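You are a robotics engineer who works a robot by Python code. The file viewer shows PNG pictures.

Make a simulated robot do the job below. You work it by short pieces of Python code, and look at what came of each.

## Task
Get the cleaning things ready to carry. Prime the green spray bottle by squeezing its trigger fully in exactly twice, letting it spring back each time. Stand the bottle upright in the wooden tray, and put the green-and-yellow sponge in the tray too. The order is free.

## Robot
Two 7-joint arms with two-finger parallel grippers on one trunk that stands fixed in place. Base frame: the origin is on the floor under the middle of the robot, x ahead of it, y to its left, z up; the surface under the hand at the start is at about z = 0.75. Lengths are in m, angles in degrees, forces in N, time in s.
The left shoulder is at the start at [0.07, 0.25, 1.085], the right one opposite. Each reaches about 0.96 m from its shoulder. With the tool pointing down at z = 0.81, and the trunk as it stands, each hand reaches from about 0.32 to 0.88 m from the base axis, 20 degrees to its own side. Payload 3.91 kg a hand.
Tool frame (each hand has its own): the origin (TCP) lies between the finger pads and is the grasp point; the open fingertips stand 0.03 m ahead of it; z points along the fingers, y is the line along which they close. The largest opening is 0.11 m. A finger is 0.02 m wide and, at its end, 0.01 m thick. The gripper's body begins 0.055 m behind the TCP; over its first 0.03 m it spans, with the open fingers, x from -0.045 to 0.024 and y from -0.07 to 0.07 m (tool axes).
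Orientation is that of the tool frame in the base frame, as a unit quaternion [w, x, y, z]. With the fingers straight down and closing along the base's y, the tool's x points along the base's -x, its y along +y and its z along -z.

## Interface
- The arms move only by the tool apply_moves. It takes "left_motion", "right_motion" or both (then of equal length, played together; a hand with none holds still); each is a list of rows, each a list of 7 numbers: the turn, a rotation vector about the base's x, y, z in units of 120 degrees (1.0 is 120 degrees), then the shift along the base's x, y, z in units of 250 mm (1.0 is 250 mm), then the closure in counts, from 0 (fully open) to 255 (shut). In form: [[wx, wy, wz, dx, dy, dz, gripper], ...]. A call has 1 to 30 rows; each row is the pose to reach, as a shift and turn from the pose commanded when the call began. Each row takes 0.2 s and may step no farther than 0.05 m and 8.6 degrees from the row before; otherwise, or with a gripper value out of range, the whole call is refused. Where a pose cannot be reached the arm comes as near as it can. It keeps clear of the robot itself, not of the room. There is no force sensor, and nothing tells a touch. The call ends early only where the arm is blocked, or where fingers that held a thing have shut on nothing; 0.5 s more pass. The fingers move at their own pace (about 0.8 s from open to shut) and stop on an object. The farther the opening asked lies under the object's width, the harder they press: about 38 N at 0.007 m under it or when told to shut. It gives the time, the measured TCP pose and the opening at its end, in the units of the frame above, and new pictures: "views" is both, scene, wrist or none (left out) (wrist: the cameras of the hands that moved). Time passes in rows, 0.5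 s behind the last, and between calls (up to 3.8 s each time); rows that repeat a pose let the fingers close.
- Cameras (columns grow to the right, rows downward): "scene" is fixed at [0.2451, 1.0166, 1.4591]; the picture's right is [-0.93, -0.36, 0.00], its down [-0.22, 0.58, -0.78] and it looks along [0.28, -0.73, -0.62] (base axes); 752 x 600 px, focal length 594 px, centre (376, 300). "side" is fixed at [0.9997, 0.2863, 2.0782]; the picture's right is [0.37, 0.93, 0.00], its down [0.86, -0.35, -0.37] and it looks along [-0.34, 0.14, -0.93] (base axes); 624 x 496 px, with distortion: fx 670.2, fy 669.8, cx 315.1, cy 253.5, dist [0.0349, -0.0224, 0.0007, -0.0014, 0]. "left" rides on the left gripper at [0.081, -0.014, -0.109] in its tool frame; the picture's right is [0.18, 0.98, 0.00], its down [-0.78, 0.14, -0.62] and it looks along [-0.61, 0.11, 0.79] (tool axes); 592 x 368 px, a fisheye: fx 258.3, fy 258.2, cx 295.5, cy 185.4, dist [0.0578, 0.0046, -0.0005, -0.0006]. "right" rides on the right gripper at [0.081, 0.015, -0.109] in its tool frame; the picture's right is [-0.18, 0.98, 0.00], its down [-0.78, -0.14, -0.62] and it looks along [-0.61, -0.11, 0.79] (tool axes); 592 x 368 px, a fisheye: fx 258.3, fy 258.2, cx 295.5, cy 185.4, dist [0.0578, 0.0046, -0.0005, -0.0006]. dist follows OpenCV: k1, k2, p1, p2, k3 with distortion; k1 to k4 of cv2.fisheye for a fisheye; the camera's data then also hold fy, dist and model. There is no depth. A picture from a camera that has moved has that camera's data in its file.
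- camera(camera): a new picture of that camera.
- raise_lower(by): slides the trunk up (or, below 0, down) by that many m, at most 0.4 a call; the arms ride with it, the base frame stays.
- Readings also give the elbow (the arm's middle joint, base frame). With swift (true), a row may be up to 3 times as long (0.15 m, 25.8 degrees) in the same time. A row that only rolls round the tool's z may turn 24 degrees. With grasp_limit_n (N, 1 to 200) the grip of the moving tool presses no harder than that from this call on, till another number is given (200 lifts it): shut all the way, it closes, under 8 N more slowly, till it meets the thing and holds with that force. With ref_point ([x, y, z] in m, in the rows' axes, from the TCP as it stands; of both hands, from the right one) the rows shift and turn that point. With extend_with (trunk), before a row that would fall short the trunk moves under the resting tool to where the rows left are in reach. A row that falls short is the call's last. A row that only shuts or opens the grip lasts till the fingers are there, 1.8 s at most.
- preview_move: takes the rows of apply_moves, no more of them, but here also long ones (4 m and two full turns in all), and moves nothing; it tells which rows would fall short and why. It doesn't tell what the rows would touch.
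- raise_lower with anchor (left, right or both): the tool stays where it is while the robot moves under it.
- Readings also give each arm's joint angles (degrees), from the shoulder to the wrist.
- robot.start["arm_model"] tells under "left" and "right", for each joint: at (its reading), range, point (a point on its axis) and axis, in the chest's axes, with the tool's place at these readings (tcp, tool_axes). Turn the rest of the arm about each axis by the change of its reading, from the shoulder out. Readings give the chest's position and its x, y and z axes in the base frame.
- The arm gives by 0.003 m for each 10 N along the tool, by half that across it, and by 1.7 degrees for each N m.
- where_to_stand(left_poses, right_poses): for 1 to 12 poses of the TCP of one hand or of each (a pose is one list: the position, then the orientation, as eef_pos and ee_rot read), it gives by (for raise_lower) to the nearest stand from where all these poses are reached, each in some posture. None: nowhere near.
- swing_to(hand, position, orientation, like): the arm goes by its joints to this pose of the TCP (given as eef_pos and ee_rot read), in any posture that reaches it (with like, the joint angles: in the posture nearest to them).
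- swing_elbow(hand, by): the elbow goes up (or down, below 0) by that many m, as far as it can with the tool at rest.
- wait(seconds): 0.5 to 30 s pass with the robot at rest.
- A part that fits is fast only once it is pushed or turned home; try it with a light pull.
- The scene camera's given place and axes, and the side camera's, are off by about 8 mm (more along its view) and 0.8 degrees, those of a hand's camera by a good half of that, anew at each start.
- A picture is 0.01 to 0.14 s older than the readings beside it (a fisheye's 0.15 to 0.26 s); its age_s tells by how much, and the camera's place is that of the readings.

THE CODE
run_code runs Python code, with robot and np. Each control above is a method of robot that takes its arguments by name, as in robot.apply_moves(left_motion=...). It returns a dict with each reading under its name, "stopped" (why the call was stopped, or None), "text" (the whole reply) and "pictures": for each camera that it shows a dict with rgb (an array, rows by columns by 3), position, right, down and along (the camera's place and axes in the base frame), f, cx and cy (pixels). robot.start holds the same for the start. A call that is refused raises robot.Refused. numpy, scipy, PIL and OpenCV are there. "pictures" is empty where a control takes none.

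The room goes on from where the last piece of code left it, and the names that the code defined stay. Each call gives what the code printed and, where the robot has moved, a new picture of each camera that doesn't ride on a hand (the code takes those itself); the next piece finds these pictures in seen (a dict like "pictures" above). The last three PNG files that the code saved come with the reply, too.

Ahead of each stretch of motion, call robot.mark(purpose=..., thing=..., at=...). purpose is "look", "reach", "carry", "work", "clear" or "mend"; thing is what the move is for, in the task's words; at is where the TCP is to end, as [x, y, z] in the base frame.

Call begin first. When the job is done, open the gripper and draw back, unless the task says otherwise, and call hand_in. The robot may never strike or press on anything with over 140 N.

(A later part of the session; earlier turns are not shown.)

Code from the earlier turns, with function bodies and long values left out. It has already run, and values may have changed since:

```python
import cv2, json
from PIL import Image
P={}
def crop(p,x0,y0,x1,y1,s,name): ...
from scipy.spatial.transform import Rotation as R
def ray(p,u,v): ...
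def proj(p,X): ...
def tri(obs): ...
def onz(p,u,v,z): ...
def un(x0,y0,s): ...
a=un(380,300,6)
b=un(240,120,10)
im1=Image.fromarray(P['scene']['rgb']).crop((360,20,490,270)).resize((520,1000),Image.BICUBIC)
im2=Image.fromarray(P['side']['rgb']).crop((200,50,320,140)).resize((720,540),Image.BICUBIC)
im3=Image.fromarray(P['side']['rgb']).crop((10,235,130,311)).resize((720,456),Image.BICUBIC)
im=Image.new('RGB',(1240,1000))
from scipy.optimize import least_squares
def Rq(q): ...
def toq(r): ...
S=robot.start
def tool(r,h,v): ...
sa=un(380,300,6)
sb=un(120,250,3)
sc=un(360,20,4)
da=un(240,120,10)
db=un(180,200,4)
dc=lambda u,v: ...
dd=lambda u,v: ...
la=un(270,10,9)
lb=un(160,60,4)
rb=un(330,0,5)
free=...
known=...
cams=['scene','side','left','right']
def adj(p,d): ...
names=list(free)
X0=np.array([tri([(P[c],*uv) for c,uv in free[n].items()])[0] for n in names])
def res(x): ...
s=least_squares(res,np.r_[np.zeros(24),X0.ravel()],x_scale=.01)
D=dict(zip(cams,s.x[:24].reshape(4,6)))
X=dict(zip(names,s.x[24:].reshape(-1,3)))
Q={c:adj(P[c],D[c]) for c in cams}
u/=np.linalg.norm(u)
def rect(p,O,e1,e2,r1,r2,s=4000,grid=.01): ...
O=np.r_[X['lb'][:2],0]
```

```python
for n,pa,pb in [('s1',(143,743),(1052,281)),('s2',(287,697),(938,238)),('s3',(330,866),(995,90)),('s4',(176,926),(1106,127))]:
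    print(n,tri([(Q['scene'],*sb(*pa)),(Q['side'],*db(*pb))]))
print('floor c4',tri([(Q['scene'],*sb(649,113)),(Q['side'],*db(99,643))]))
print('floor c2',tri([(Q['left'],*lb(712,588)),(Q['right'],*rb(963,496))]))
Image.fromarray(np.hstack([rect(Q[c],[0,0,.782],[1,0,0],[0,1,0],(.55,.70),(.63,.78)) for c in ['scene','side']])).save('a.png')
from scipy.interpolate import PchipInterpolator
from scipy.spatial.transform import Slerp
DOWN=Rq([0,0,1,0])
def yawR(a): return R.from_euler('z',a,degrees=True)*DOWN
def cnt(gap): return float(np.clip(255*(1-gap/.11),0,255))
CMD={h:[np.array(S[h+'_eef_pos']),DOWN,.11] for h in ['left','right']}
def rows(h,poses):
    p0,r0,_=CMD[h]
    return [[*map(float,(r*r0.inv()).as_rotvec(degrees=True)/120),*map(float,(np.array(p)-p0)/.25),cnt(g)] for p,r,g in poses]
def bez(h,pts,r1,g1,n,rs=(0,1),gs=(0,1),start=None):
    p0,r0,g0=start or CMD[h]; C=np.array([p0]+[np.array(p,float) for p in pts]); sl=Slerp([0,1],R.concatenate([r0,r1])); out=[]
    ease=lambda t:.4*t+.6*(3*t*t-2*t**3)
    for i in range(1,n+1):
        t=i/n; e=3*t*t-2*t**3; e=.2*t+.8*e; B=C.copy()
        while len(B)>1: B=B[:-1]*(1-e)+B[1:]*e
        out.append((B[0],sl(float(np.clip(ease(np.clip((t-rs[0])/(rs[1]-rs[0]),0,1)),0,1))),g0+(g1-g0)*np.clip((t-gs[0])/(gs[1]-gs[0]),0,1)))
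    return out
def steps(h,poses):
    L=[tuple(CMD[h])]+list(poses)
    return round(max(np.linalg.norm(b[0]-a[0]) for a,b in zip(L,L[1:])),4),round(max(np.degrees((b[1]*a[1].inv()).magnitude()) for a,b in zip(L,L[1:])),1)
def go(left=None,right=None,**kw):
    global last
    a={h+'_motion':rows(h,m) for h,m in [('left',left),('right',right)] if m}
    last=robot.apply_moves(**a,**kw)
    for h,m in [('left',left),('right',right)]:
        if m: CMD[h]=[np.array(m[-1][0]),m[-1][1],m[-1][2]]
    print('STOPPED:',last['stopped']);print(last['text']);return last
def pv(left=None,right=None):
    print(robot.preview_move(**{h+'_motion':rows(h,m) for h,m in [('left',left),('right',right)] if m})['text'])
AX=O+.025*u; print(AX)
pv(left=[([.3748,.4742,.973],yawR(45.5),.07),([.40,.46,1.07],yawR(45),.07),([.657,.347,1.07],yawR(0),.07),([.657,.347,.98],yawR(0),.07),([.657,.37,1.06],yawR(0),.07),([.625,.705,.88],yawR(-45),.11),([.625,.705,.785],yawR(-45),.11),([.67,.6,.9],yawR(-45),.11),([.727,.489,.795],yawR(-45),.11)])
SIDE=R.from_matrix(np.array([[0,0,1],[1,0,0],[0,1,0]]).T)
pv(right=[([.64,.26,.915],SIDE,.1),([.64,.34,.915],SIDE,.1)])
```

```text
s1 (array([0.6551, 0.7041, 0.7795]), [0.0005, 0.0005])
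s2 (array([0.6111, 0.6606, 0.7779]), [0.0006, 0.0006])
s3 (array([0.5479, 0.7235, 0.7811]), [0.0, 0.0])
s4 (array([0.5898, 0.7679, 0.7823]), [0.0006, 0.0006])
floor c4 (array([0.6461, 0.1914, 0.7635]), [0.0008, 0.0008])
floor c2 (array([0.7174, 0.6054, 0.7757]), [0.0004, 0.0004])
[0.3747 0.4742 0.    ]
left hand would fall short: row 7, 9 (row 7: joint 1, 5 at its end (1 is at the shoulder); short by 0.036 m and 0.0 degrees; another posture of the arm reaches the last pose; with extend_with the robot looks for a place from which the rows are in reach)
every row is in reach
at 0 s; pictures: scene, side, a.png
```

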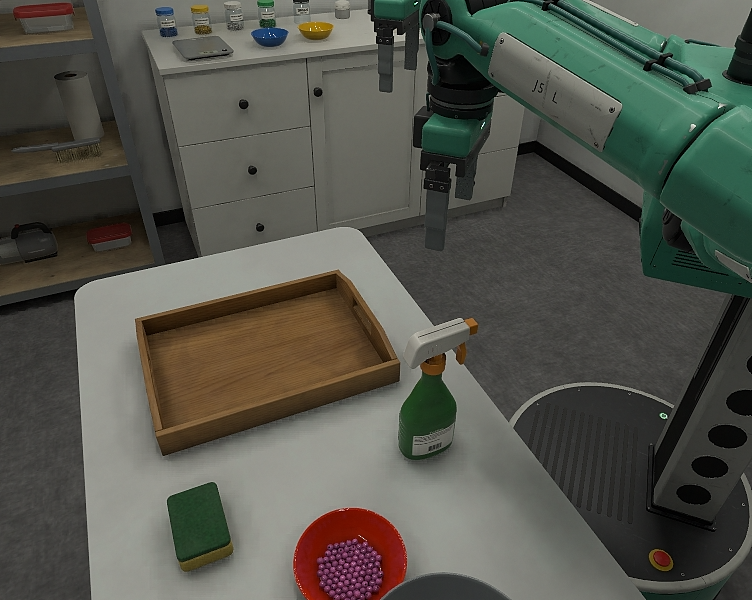

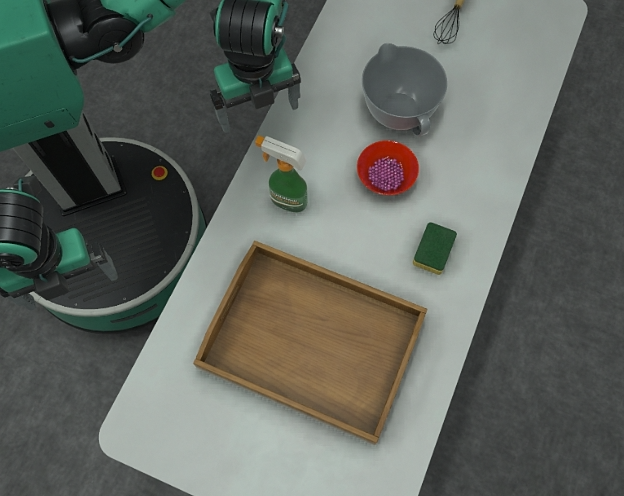

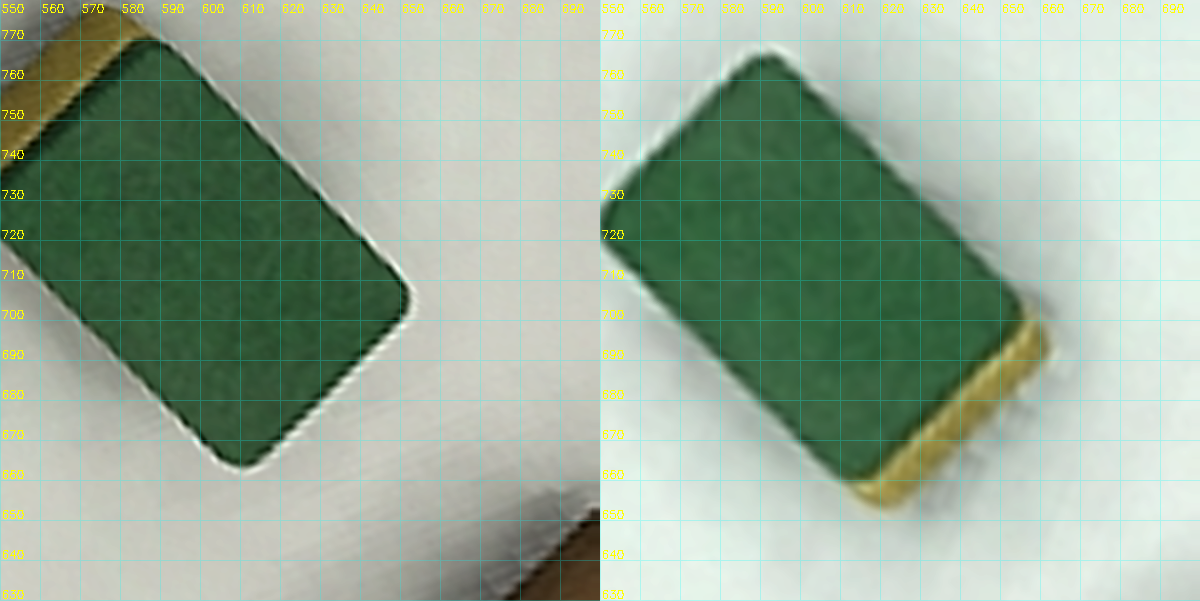

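```python
def zline(p,uv,xy):
    o,d=ray(p,*uv);t=np.dot(np.array(xy)-o[:2],d[:2])/np.dot(d[:2],d[:2]);return o+t*d
ic=onz(Q['scene'],*sb(651,72),.7927);print(ic,zline(Q['scene'],sb(649,113),ic[:2]))
ic=onz(Q['left'],*lb(738,612),.7927);print(ic,zline(Q['left'],lb(712,588),ic[:2]))
ic=onz(Q['right'],*rb(1006,522),.7927);print(ic,zline(Q['right'],rb(963,496),ic[:2]))
pre=[([.3748,.4742,.973],yawR(45.5),.07),([.40,.46,1.07],yawR(45),.07),([.657,.347,1.07],yawR(0),.07),([.657,.347,.98],yawR(0),.07),([.657,.37,1.06],yawR(0),.07)]
post=[([.601,.714,.88],yawR(-45),.11),([.601,.714,.785],yawR(-45),.11),([.65,.6,.9],yawR(-45),.11),([.71,.49,.795],yawR(-45),.11)]
pv(left=pre+post)
print(robot.where_to_stand(left_poses=[[*p,*toq(r)] for p,r,g in pre+post],right_poses=[[.64,.26,.915,*toq(SIDE)],[.64,.34,.915,*toq(SIDE)]])['text'])
AM=S['arm_model']
def fk(h,q,ch=np.array(S['chest position'])):
    m=AM[h];Rr=R.identity();t=np.zeros(3);pts=[]
    for i in range(7):
        p=np.array(m['point'][i]);a=np.array(m['axis'][i]);a/=np.linalg.norm(a)
        pts.append(Rr.apply(p)+t+ch)
        r=R.from_rotvec(a*np.radians(q[i]-m['at'][i])); t=t+Rr.apply(p-r.apply(p));Rr=Rr*r
    return Rr.apply(m['tcp'])+t+ch,Rr*R.from_matrix(np.array(m['tool_axes']).T),np.array(pts)
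def ik(h,p,r,q0,dz=0):
    lo,hi=np.array(AM[h]['range']).T;ch=np.array(S['chest position'])+[0,0,dz]
    def f(q):
        a,b,_=fk(h,q,ch);return np.r_[(a-p)*1000,(b*r.inv()).as_rotvec(degrees=True)*3,(q-q0)*.02]
    s=least_squares(f,np.clip(q0,lo+.1,hi-.1),bounds=(lo,hi));return s.x,np.abs(s.fun[:6]).max(),fk(h,s.x,ch)[2][3]
for dz in [0,-.1]:
    q=np.array(S['left_joint angles'])
    for p,r,g in pre+post:
        q,e,el=ik('left',p,r,q,dz);print(dz,q.round(0),round(e,1),el)
    q=np.array(S['right_joint angles'])
    for i,(p,r,g) in enumerate(bez('right',[[.64,.26,.915]],SIDE,.1,6)+[([.64,.34,.915],SIDE,.1)]):
        q,e,el=ik('right',p,r,q,dz);print('R',dz,q.round(0),round(e,1),el)
```

```text
[0.6466 0.1868 0.7927] [0.6486 0.1878 0.7598]
[0.7187 0.6204 0.7927] [0.7241 0.6083 0.7676]
[0.7248 0.6226 0.7927] [0.7249 0.6226 0.7594]
left hand would fall short: row 7, 9 (row 7: joint 1, 5 at its end (1 is at the shoulder); short by 0.011 m and 0.0 degrees; another posture of the arm reaches the last pose; with extend_with the robot looks for a place from which the rows are in reach)
by: -0.1
0 [  -7.   79.   28.  126.   93. -113.   79.] 0.0 [0.0797 0.6447 1.0176]
0 [  -9.   98.   33.  119.  109. -106.   79.] 0.0 [0.0979 0.6444 1.1502]
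0 [-51. 139.  53.  79. 119. -87.  27.] 0.0 [0.3206 0.502  1.2711]
0 [-57. 137.  50.  84. 116. -78.  30.] 0.0 [0.3323 0.5113 1.2394]
0 [-52. 137.  52.  79. 118. -86.  25.] 0.0 [0.3153 0.5125 1.2635]
0 [-66. 118.  41.  54. 116. -75. -61.] 0.0 [0.2602 0.5959 1.1548]
0 [-66. 133.   0.  55. 158. -52. -76.] 4.9 [0.3285 0.5415 1.18  ]
0 [-54. 145.  -2.  63. 159. -59. -65.] 0.0 [0.3442 0.4825 1.263 ]
0 [-66. 147.  14.  66. 146. -48. -47.] 10.8 [0.387  0.4635 1.2068]
R 0 [ 103.    2.  -71.   67.  -75.  108. -101.] 0.0 [ 0.4584 -0.2427  1.1845]
R 0 [ 95.   2. -68.  65. -70.  97. -90.] 0.0 [ 0.4688 -0.2439  1.1268]
R 0 [ 83.   2. -64.  65. -68.  82. -81.] 0.0 [ 0.4694 -0.2466  1.048 ]
R 0 [ 71.   1. -61.  65. -66.  64. -74.] 0.0 [ 0.4525 -0.2409  0.9643]
R 0 [ 60.  -1. -57.  65. -65.  49. -72.] 0.0 [ 0.4231 -0.2223  0.8965]
R 0 [ 54.  -4. -54.  64. -63.  41. -73.] 0.0 [ 0.3981 -0.205   0.8586]
R 0 [ 56. -16. -53.  49. -63.  40. -79.] 0.0 [ 0.3949 -0.1262  0.8848]
-0.1 [ 19. 117.  -7. 121. 119. -89.  69.] 0.0 [0.0291 0.6074 1.1617]
-0.1 [ 10. 126.   7. 110. 130. -93.  65.] 0.0 [0.048  0.5703 1.225 ]
-0.1 [-40. 147.  41.  70. 132. -91.  19.] 0.0 [0.3037 0.4563 1.2377]
-0.1 [-44. 144.  39.  78. 129. -81.  23.] 0.0 [0.3119 0.475  1.2126]
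-0.1 [-41. 145.  41.  70. 131. -91.  18.] 0.0 [0.3002 0.4681 1.2308]
-0.1 [-54. 121.  35.  52. 118. -84. -62.] 0.0 [0.254  0.5874 1.0992]
-0.1 [-63. 120.  36.  54. 120. -74. -62.] 0.0 [0.263  0.5921 1.0653]
-0.1 [-53. 128.  37.  61. 120. -83. -49.] 0.0 [0.2838 0.558  1.1273]
-0.1 [-66. 138.  38.  61. 124. -71. -40.] 0.0 [0.3574 0.506  1.0977]
R -0.1 [ 113.   -3.  -69.   52.  -71.  115. -105.] 0.0 [ 0.4342 -0.2087  1.1473]
R -0.1 [104.  -2. -65.  54. -66. 104. -91.] 0.0 [ 0.4548 -0.2159  1.0927]
R -0.1 [ 93.  -0. -62.  59. -63.  87. -78.] 0.0 [ 0.4695 -0.2296  1.0134]
R -0.1 [ 80.   1. -59.  64. -63.  67. -68.] 0.0 [ 0.4665 -0.2362  0.9259]
R -0.1 [ 69.  -1. -58.  68. -64.  49. -62.] 0.0 [ 0.4485 -0.2287  0.8538]
R -0.1 [ 63.  -2. -57.  69. -64.  37. -60.] 0.0 [ 0.4313 -0.2188  0.8133]
R -0.1 [ 65. -13. -56.  56. -64.  37. -65.] 0.0 [ 0.4252 -0.1409  0.8339]
at 0 s; pictures: scene, side
```

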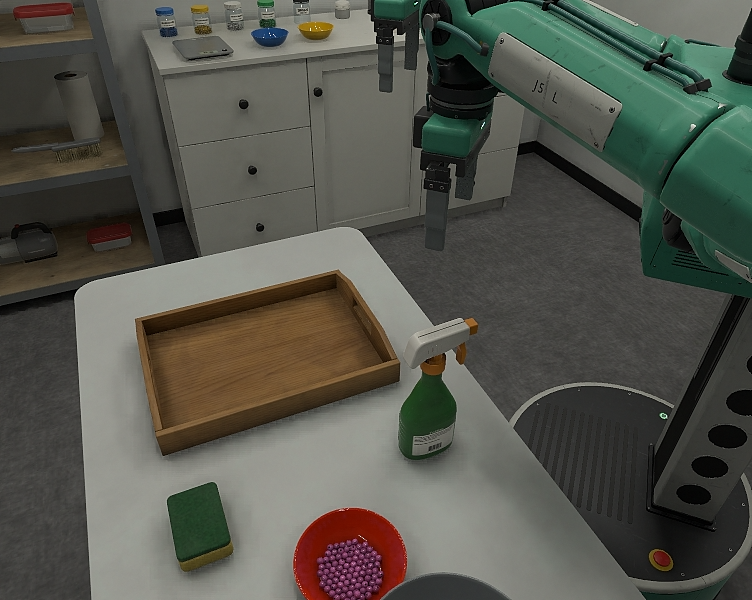

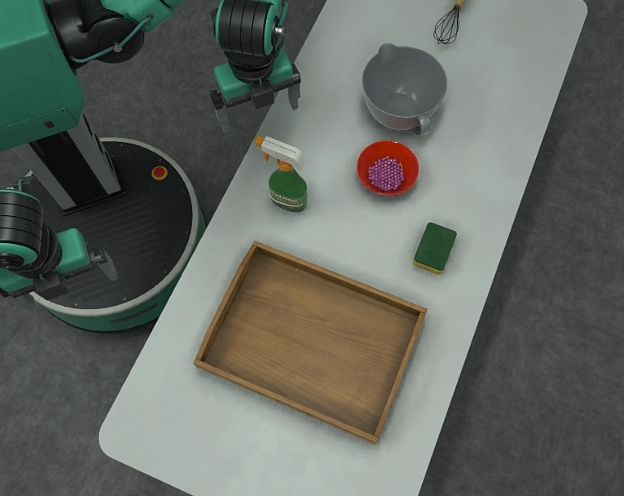

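```python
robot.mark(purpose='reach',thing='green spray bottle',at=[.3747,.4742,.974])
r=robot.raise_lower(by=-.1);print(r['text'])
for h in CMD: CMD[h][0]=CMD[h][0]+[0,0,-.1]
m=bez('left',[[.3747,.4742,1.04],[.3747,.4742,1.03],[.3747,.4742,1.02],[.3747,.4742,.974]],yawR(45.5),.07,13,rs=(0,.62),gs=(.2,.7))
print(steps('left',m))
for p,r_,g in m: print(p,round((r_*DOWN.inv()).as_rotvec(degrees=True)[2]),round(g,3))
if np.linalg.norm(np.array(r['left_eef_pos'])-CMD['left'][0])<.004 and steps('left',m)[1]<8.6:
    go(left=m)
def snap(c):
    p=robot.camera(camera=c)['pictures'][c];return adj(p,D[c])
L1=snap('left');crop(L1,100,0,500,300,3,'a.png')
S1=snap('scene');crop(S1,370,260,510,470,5,'b.png')
```

```text
time: 1.8
left_eef_pos: [0.3794, 0.4366, 1.0412]
left_ee_rot: [0.0, -0.001, 1.0, -0.001]
left_finger_gap: 0.1099
left_joint angles: [9.1, 113.7, 17.2, 117.6, 123.7, -100.7, 32.7]
left_elbow: [0.0631, 0.6128, 1.1533]
right_eef_pos: [0.5725, 0.0734, 1.0684]
right_ee_rot: [-0.001, -0.001, 1.0, 0.0]
right_finger_gap: 0.1098
right_joint angles: [108.1, 2.3, -72.8, 69.9, -78.2, 112.4, -107.4]
right_elbow: [0.4499, -0.2486, 1.1177]
trunk travel left (down, up): [-0.42, 0.52]
chest position: [0.0039, 0.0027, 0.9853]
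chest axes: [[1.0, 0.0, -0.003], [0.0, 1.0, -0.0018], [0.003, 0.0018, 1.0]]
(np.float64(0.0101), np.float64(7.2))
[0.379  0.4401 1.0403] 3 0.11
[0.3781 0.447  1.0399] 9 0.11
[0.3772 0.4546 1.0389] 15 0.108
[0.3763 0.4616 1.037 ] 23 0.101
[0.3756 0.467  1.0341] 30 0.095
[0.3752 0.4706 1.0298] 36 0.089
[0.3749 0.4727 1.0241] 42 0.083
[0.3748 0.4737 1.0167] 45 0.077
[0.3747 0.4741 1.0078] 46 0.071
[0.3747 0.4742 0.9978] 46 0.07
[0.3747 0.4742 0.9877] 46 0.07
[0.3747 0.4742 0.9791] 46 0.07
[0.3747 0.4742 0.974 ] 46 0.07
STOPPED: None
time: 4.9
left_eef_pos: [0.3756, 0.4714, 0.9734]
left_ee_rot: [-0.001, -0.389, 0.921, -0.002]
left_finger_gap: 0.071
left_joint angles: [21.5, 111.1, -4.3, 120.9, 116.4, -94.7, 72.9]
left_elbow: [0.0369, 0.6249, 1.1255]
right_eef_pos: [0.5731, 0.074, 1.0683]
right_ee_rot: [-0.001, -0.001, 1.0, 0.0]
right_finger_gap: 0.1098
right_joint angles: [108.0, 2.3, -72.9, 69.8, -78.2, 112.4, -107.4]
right_elbow: [0.4504, -0.244, 1.1151]
left joints allow a turn about the tool's z of: [250.0, -120.0]
trunk travel left (down, up): [-0.42, 0.52]
chest position: [0.0041, 0.0028, 0.9853]
chest axes: [[1.0, 0.0, -0.0032], [0.0, 1.0, -0.002], [0.0032, 0.002, 1.0]]
at 5 s; pictures: scene, side, a.png, b.png
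```

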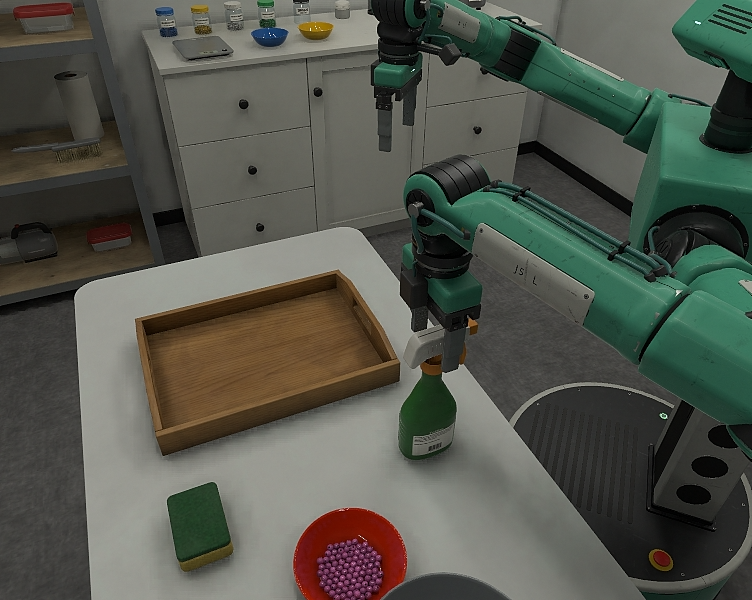

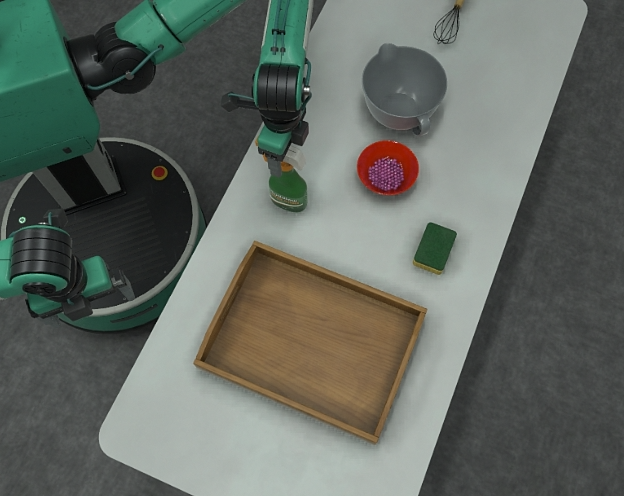

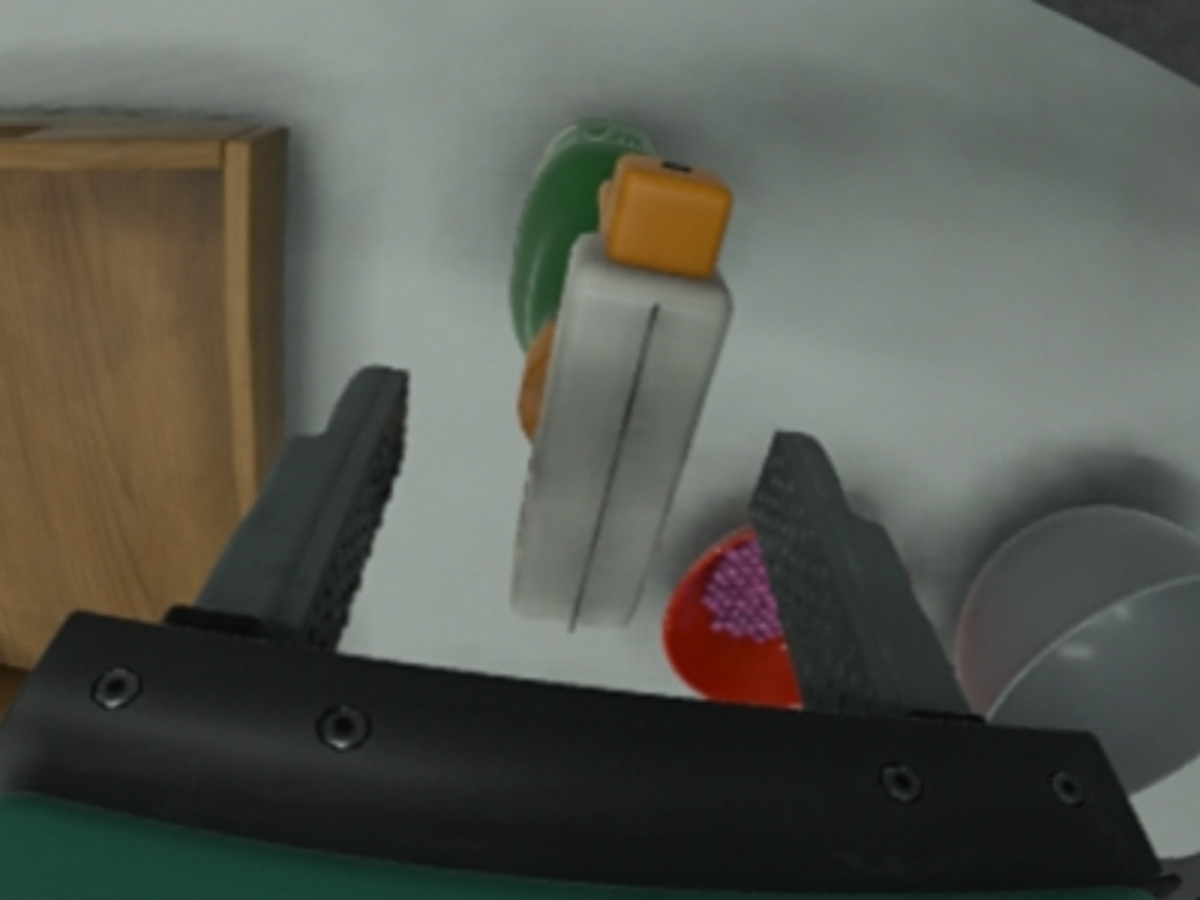

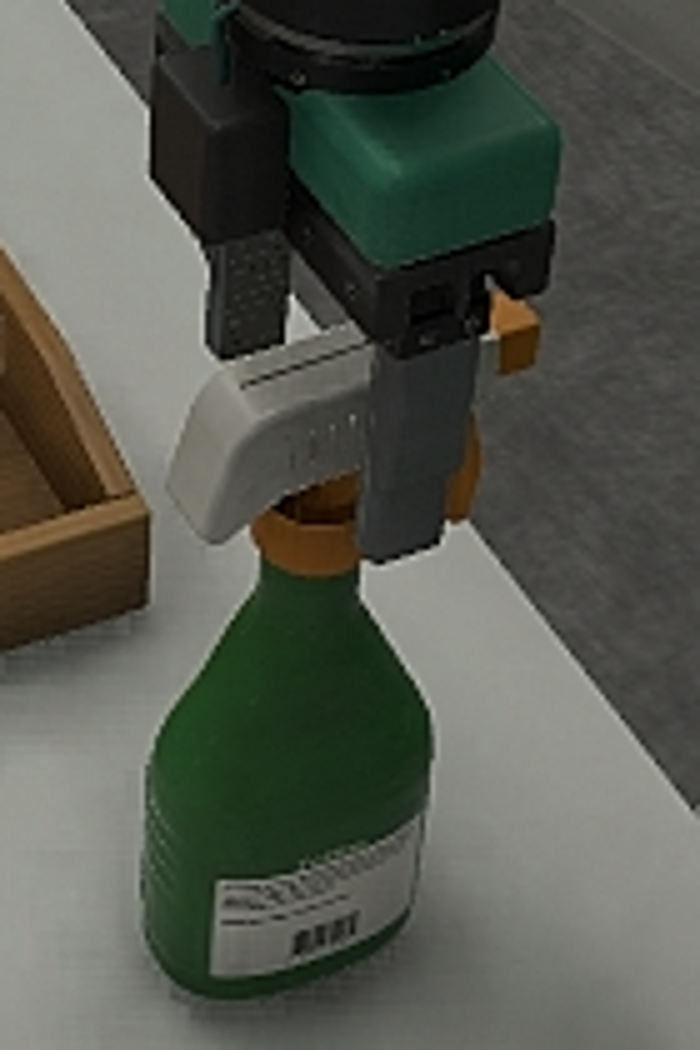

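```python
l1=un(100,0,3)
def intool(r,h,Xw): return Rq(r[h+'_ee_rot']).inv().apply(np.array(Xw)-r[h+'_eef_pos'])
r=robot.camera(camera='left');raw=r['pictures']['left'];print(r['text'])
for cam in [L1,raw]:
    for n,uv,z in [('lf',(656,305),.9757),('lb',(572,631),.9716),('f-',(408,372),.9434),('f+',(777,431),.9434),('f+b',(750,508),.9434)]:
        print(n,intool(last,'left',onz(cam,*l1(*uv),z)))
    print(tri([(cam,*l1(656,305)),(Q['scene'],*sa(505,127))]),tri([(cam,*l1(572,631)),(Q['scene'],*sa(229,226))]))
```

```text
taken
lf [ 0.0392  0.002  -0.0022]
lb [-0.025   0.0016  0.0017]
f- [ 0.0076 -0.0353  0.0301]
f+ [0.008  0.0361 0.0299]
f+b [-0.0106  0.0361  0.0299]
(array([0.3469, 0.4449, 0.9753]), [0.0001, 0.0001]) (array([0.3926, 0.4913, 0.9704]), [0.0001, 0.0001])
lf [ 0.0428  0.0027 -0.0022]
lb [-0.0256  0.002   0.0017]
f- [ 0.0105 -0.0375  0.0301]
f+ [0.0108 0.0381 0.0299]
f+b [-0.0087  0.0382  0.0299]
(array([0.3455, 0.4434, 0.9739]), [0.0015, 0.0015]) (array([0.3925, 0.4917, 0.9708]), [0.0001, 0.0001])
at 5 s; pictures: none, as the robot has not moved
```

```python
p=CMD['left'][0]+CMD['left'][1].apply([0.0005,.0015,0])
go(left=[(p,yawR(45.5),.05),(p,yawR(45.5),.032),(p,yawR(45.5),0)])
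G0=last
L2=snap('left');crop(L2,100,0,500,300,3,'a.png')
S2=snap('scene');crop(S2,370,260,510,470,5,'b.png')
```

```text
STOPPED: None
time: 6.5
left_eef_pos: [0.3724, 0.4729, 0.973]
left_ee_rot: [-0.001, -0.389, 0.921, 0.001]
left_finger_gap: 0.0239
left_joint angles: [22.3, 110.5, -4.4, 121.3, 116.0, -95.7, 73.4]
left_elbow: [0.0358, 0.6237, 1.1201]
right_eef_pos: [0.5731, 0.0743, 1.0682]
right_ee_rot: [-0.001, -0.001, 1.0, 0.0]
right_finger_gap: 0.1098
right_joint angles: [108.1, 2.3, -72.9, 69.8, -78.2, 112.4, -107.4]
right_elbow: [0.4504, -0.244, 1.1151]
left joints allow a turn about the tool's z of: [250.0, -120.0]
trunk travel left (down, up): [-0.42, 0.52]
chest position: [0.0042, 0.0031, 0.9848]
chest axes: [[1.0, 0.0, -0.0033], [0.0, 1.0, -0.0022], [0.0033, 0.0022, 1.0]]
at 7 s; pictures: scene, side, a.png, b.png
```

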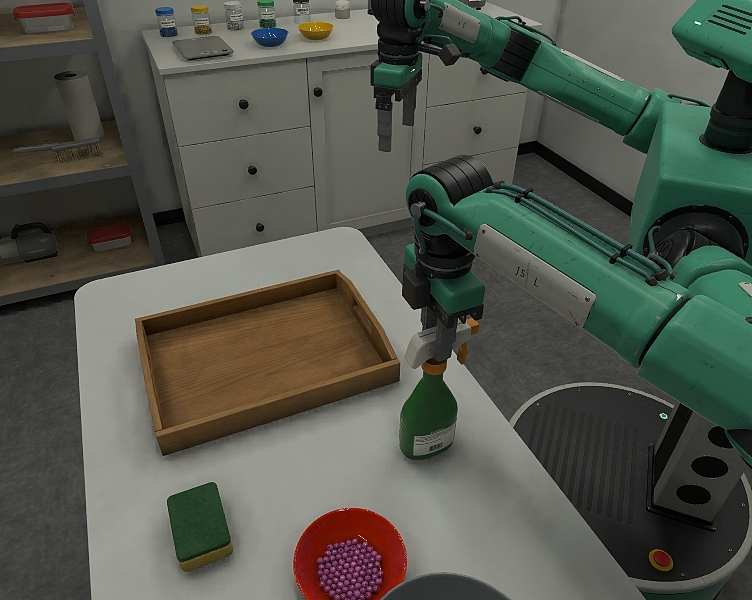

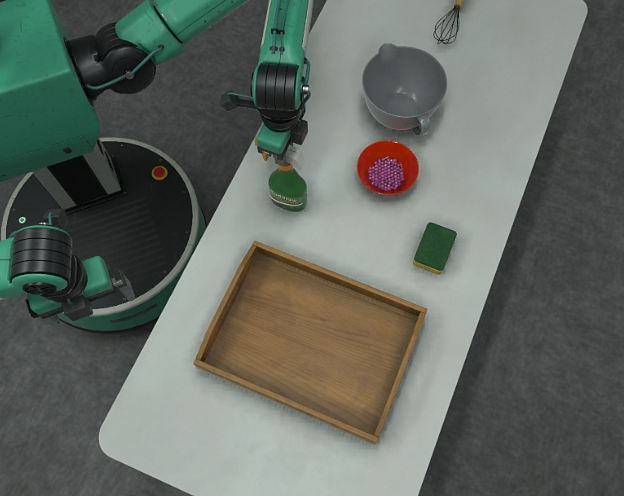

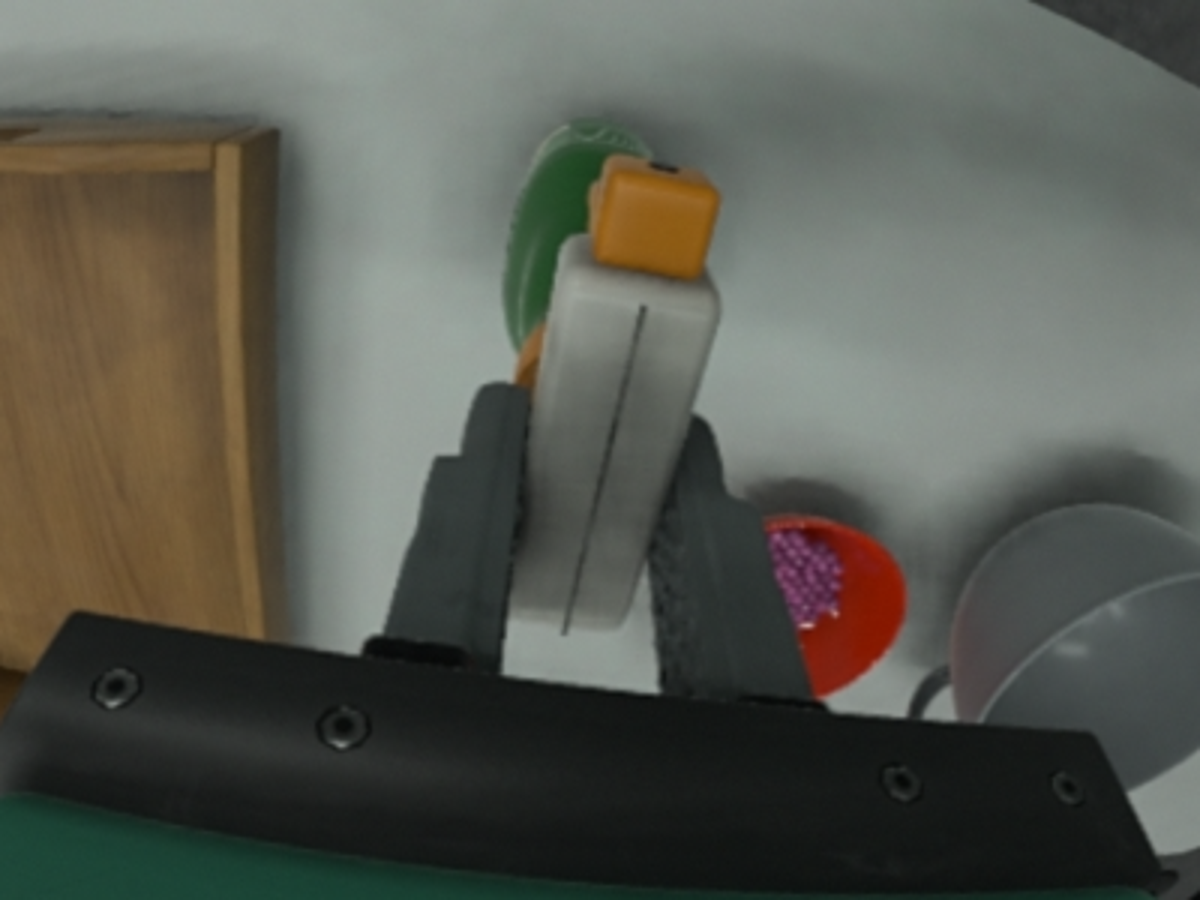

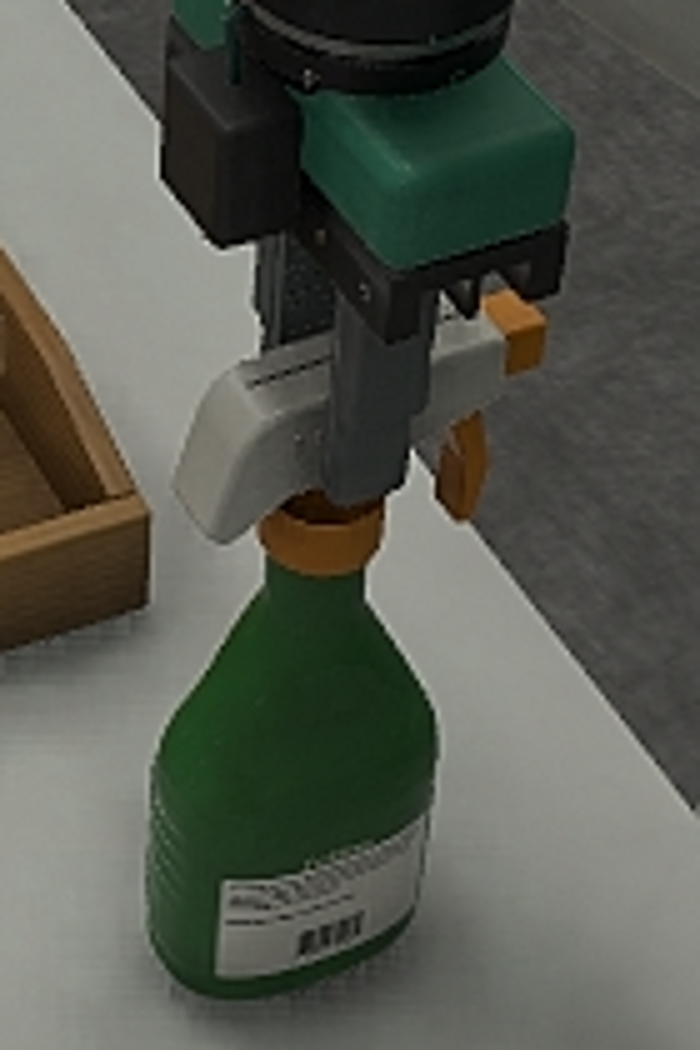

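```python
robot.mark(purpose='carry',thing='green spray bottle',at=[.65,.35,.982])
p=CMD['left'][0]
m=bez('left',[p+[0,0,.06],p+[0,0,.13],[.51,.41,1.10],[.65,.35,1.08],[.65,.35,1.02],[.65,.35,.989]],yawR(0),0,20,rs=(.2,.85))
print(steps('left',m))
for p,r_,g in m: print(p)
go(left=m)
L3=snap('left');crop(L3,100,0,500,300,3,'a.png')
S3=snap('scene');crop(S3,210,200,360,400,5,'b.png')
```

```text
(np.float64(0.0395), np.float64(4.5))
[0.3733 0.4749 0.9797]
[0.3735 0.4748 0.9894]
[0.3745 0.4743 1.0025]
[0.3775 0.4729 1.0179]
[0.3844 0.4697 1.0344]
[0.3969 0.4638 1.0501]
[0.4164 0.4548 1.0636]
[0.443  0.4426 1.0734]
[0.4754 0.4279 1.0786]
[0.5111 0.4117 1.0789]
[0.5469 0.3956 1.0745]
[0.5795 0.3811 1.0661]
[0.6062 0.3692 1.0549]
[0.626  0.3605 1.0419]
[0.6387 0.3549 1.0286]
[0.6457 0.3519 1.0162]
[0.6488 0.3505 1.0057]
[0.6498 0.3501 0.9976]
[0.65  0.35  0.992]
[0.65  0.35  0.989]
STOPPED: None
time: 11.4
left_eef_pos: [0.649, 0.3488, 0.9907]
left_ee_rot: [-0.001, -0.001, 1.0, 0.0]
left_finger_gap: 0.0239
left_joint angles: [-45.4, 140.0, 46.8, 80.2, 123.7, -86.1, 26.4]
left_elbow: [0.306, 0.4979, 1.1948]
right_eef_pos: [0.5733, 0.0742, 1.0682]
right_ee_rot: [-0.001, -0.001, 1.0, 0.0]
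right_finger_gap: 0.1098
right_joint angles: [108.2, 2.2, -72.8, 69.9, -78.1, 112.5, -107.3]
right_elbow: [0.4496, -0.2491, 1.1167]
left joints allow a turn about the tool's z of: [200.0, -150.0]
trunk travel left (down, up): [-0.42, 0.52]
chest position: [0.0045, 0.0007, 0.984]
chest axes: [[1.0, 0.0, -0.0048], [0.0, 1.0, -0.0017], [0.0048, 0.0017, 1.0]]
at 11 s; pictures: scene, side, a.png, b.png
```

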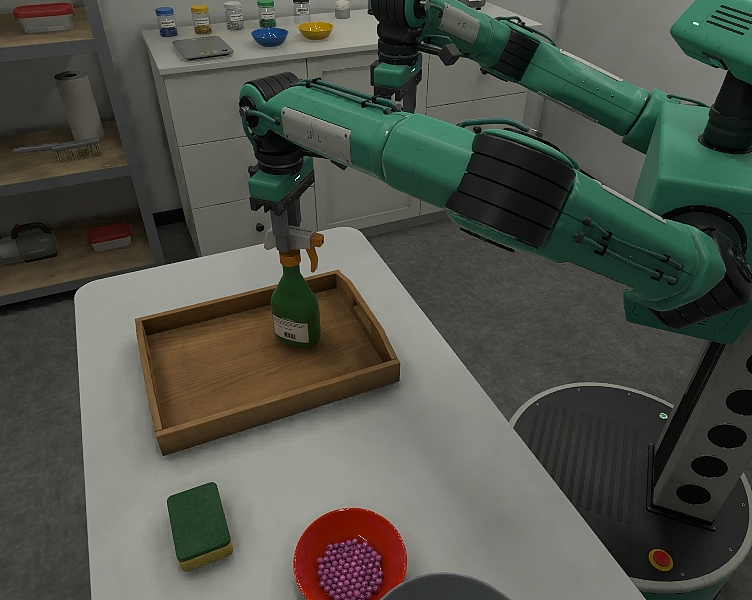

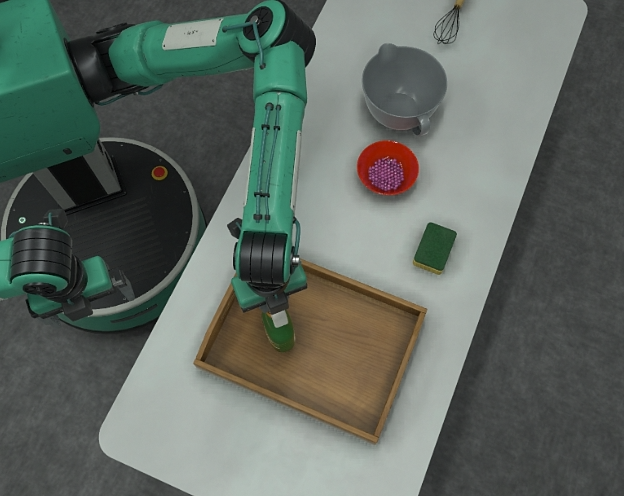

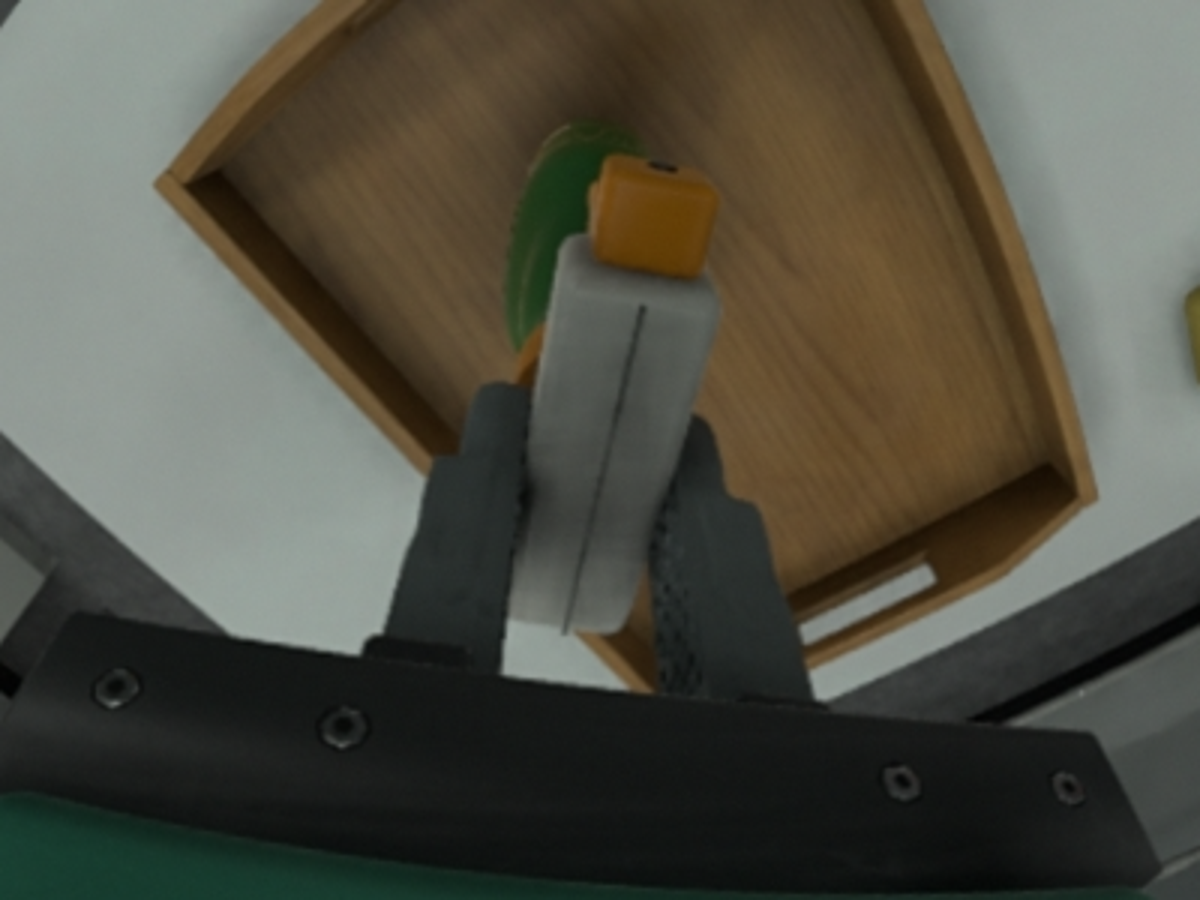

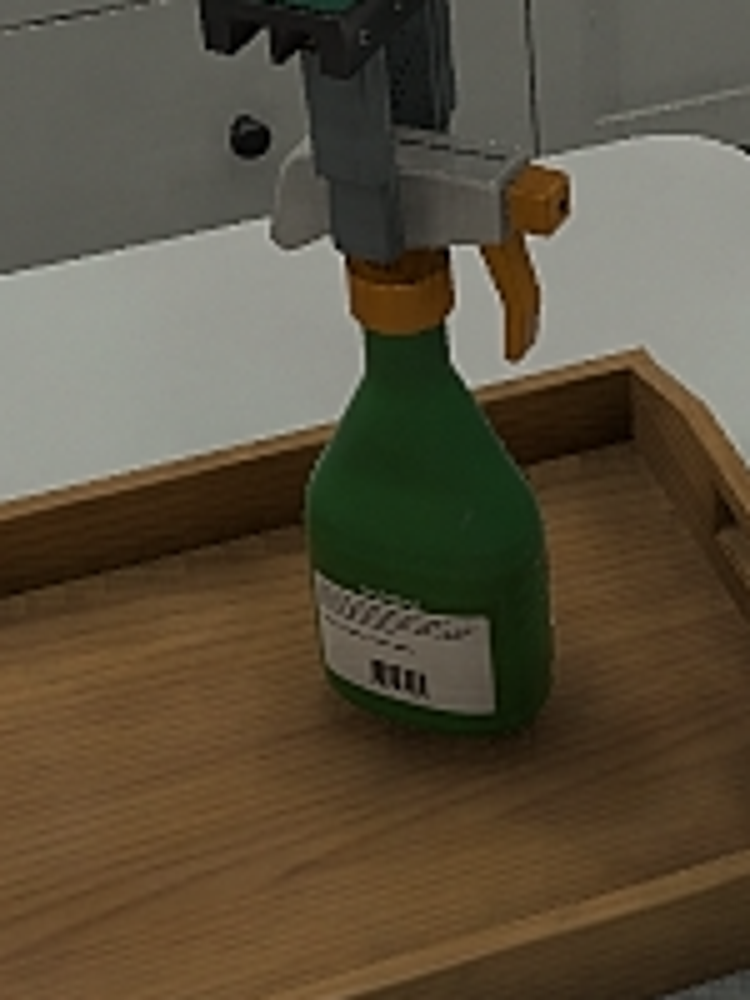

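```python
go(left=bez('left',[[.65,.35,.9785]],yawR(0),0,4))
L4=snap('left');crop(L4,100,0,500,300,3,'a.png')
S4=snap('scene');crop(S4,210,200,360,400,5,'b.png')
B=np.array(last['left_eef_pos'])
Image.fromarray(np.hstack([rect(c,[B[0],B[1],0],[-1,0,0],[0,0,1],(-.07,.08),(.74,1.0)) for c in [S3,S4]])).save('c.png')
```

```text
STOPPED: None
time: 12.7
left_eef_pos: [0.6496, 0.3491, 0.983]
left_ee_rot: [-0.001, -0.001, 1.0, 0.001]
left_finger_gap: 0.0239
left_joint angles: [-45.9, 140.0, 46.6, 80.7, 123.5, -85.3, 26.6]
left_elbow: [0.305, 0.496, 1.1941]
right_eef_pos: [0.573, 0.074, 1.0682]
right_ee_rot: [-0.001, 0.0, 1.0, 0.0]
right_finger_gap: 0.1098
right_joint angles: [108.2, 2.2, -72.8, 69.9, -78.1, 112.4, -107.3]
right_elbow: [0.4496, -0.2491, 1.1167]
left joints allow a turn about the tool's z of: [200.0, -150.0]
trunk travel left (down, up): [-0.42, 0.52]
chest position: [0.004, 0.0004, 0.9842]
chest axes: [[1.0, 0.0, -0.0042], [0.0, 1.0, -0.0014], [0.0042, 0.0014, 1.0]]
at 13 s; pictures: scene, side, a.png, b.png, c.png
```

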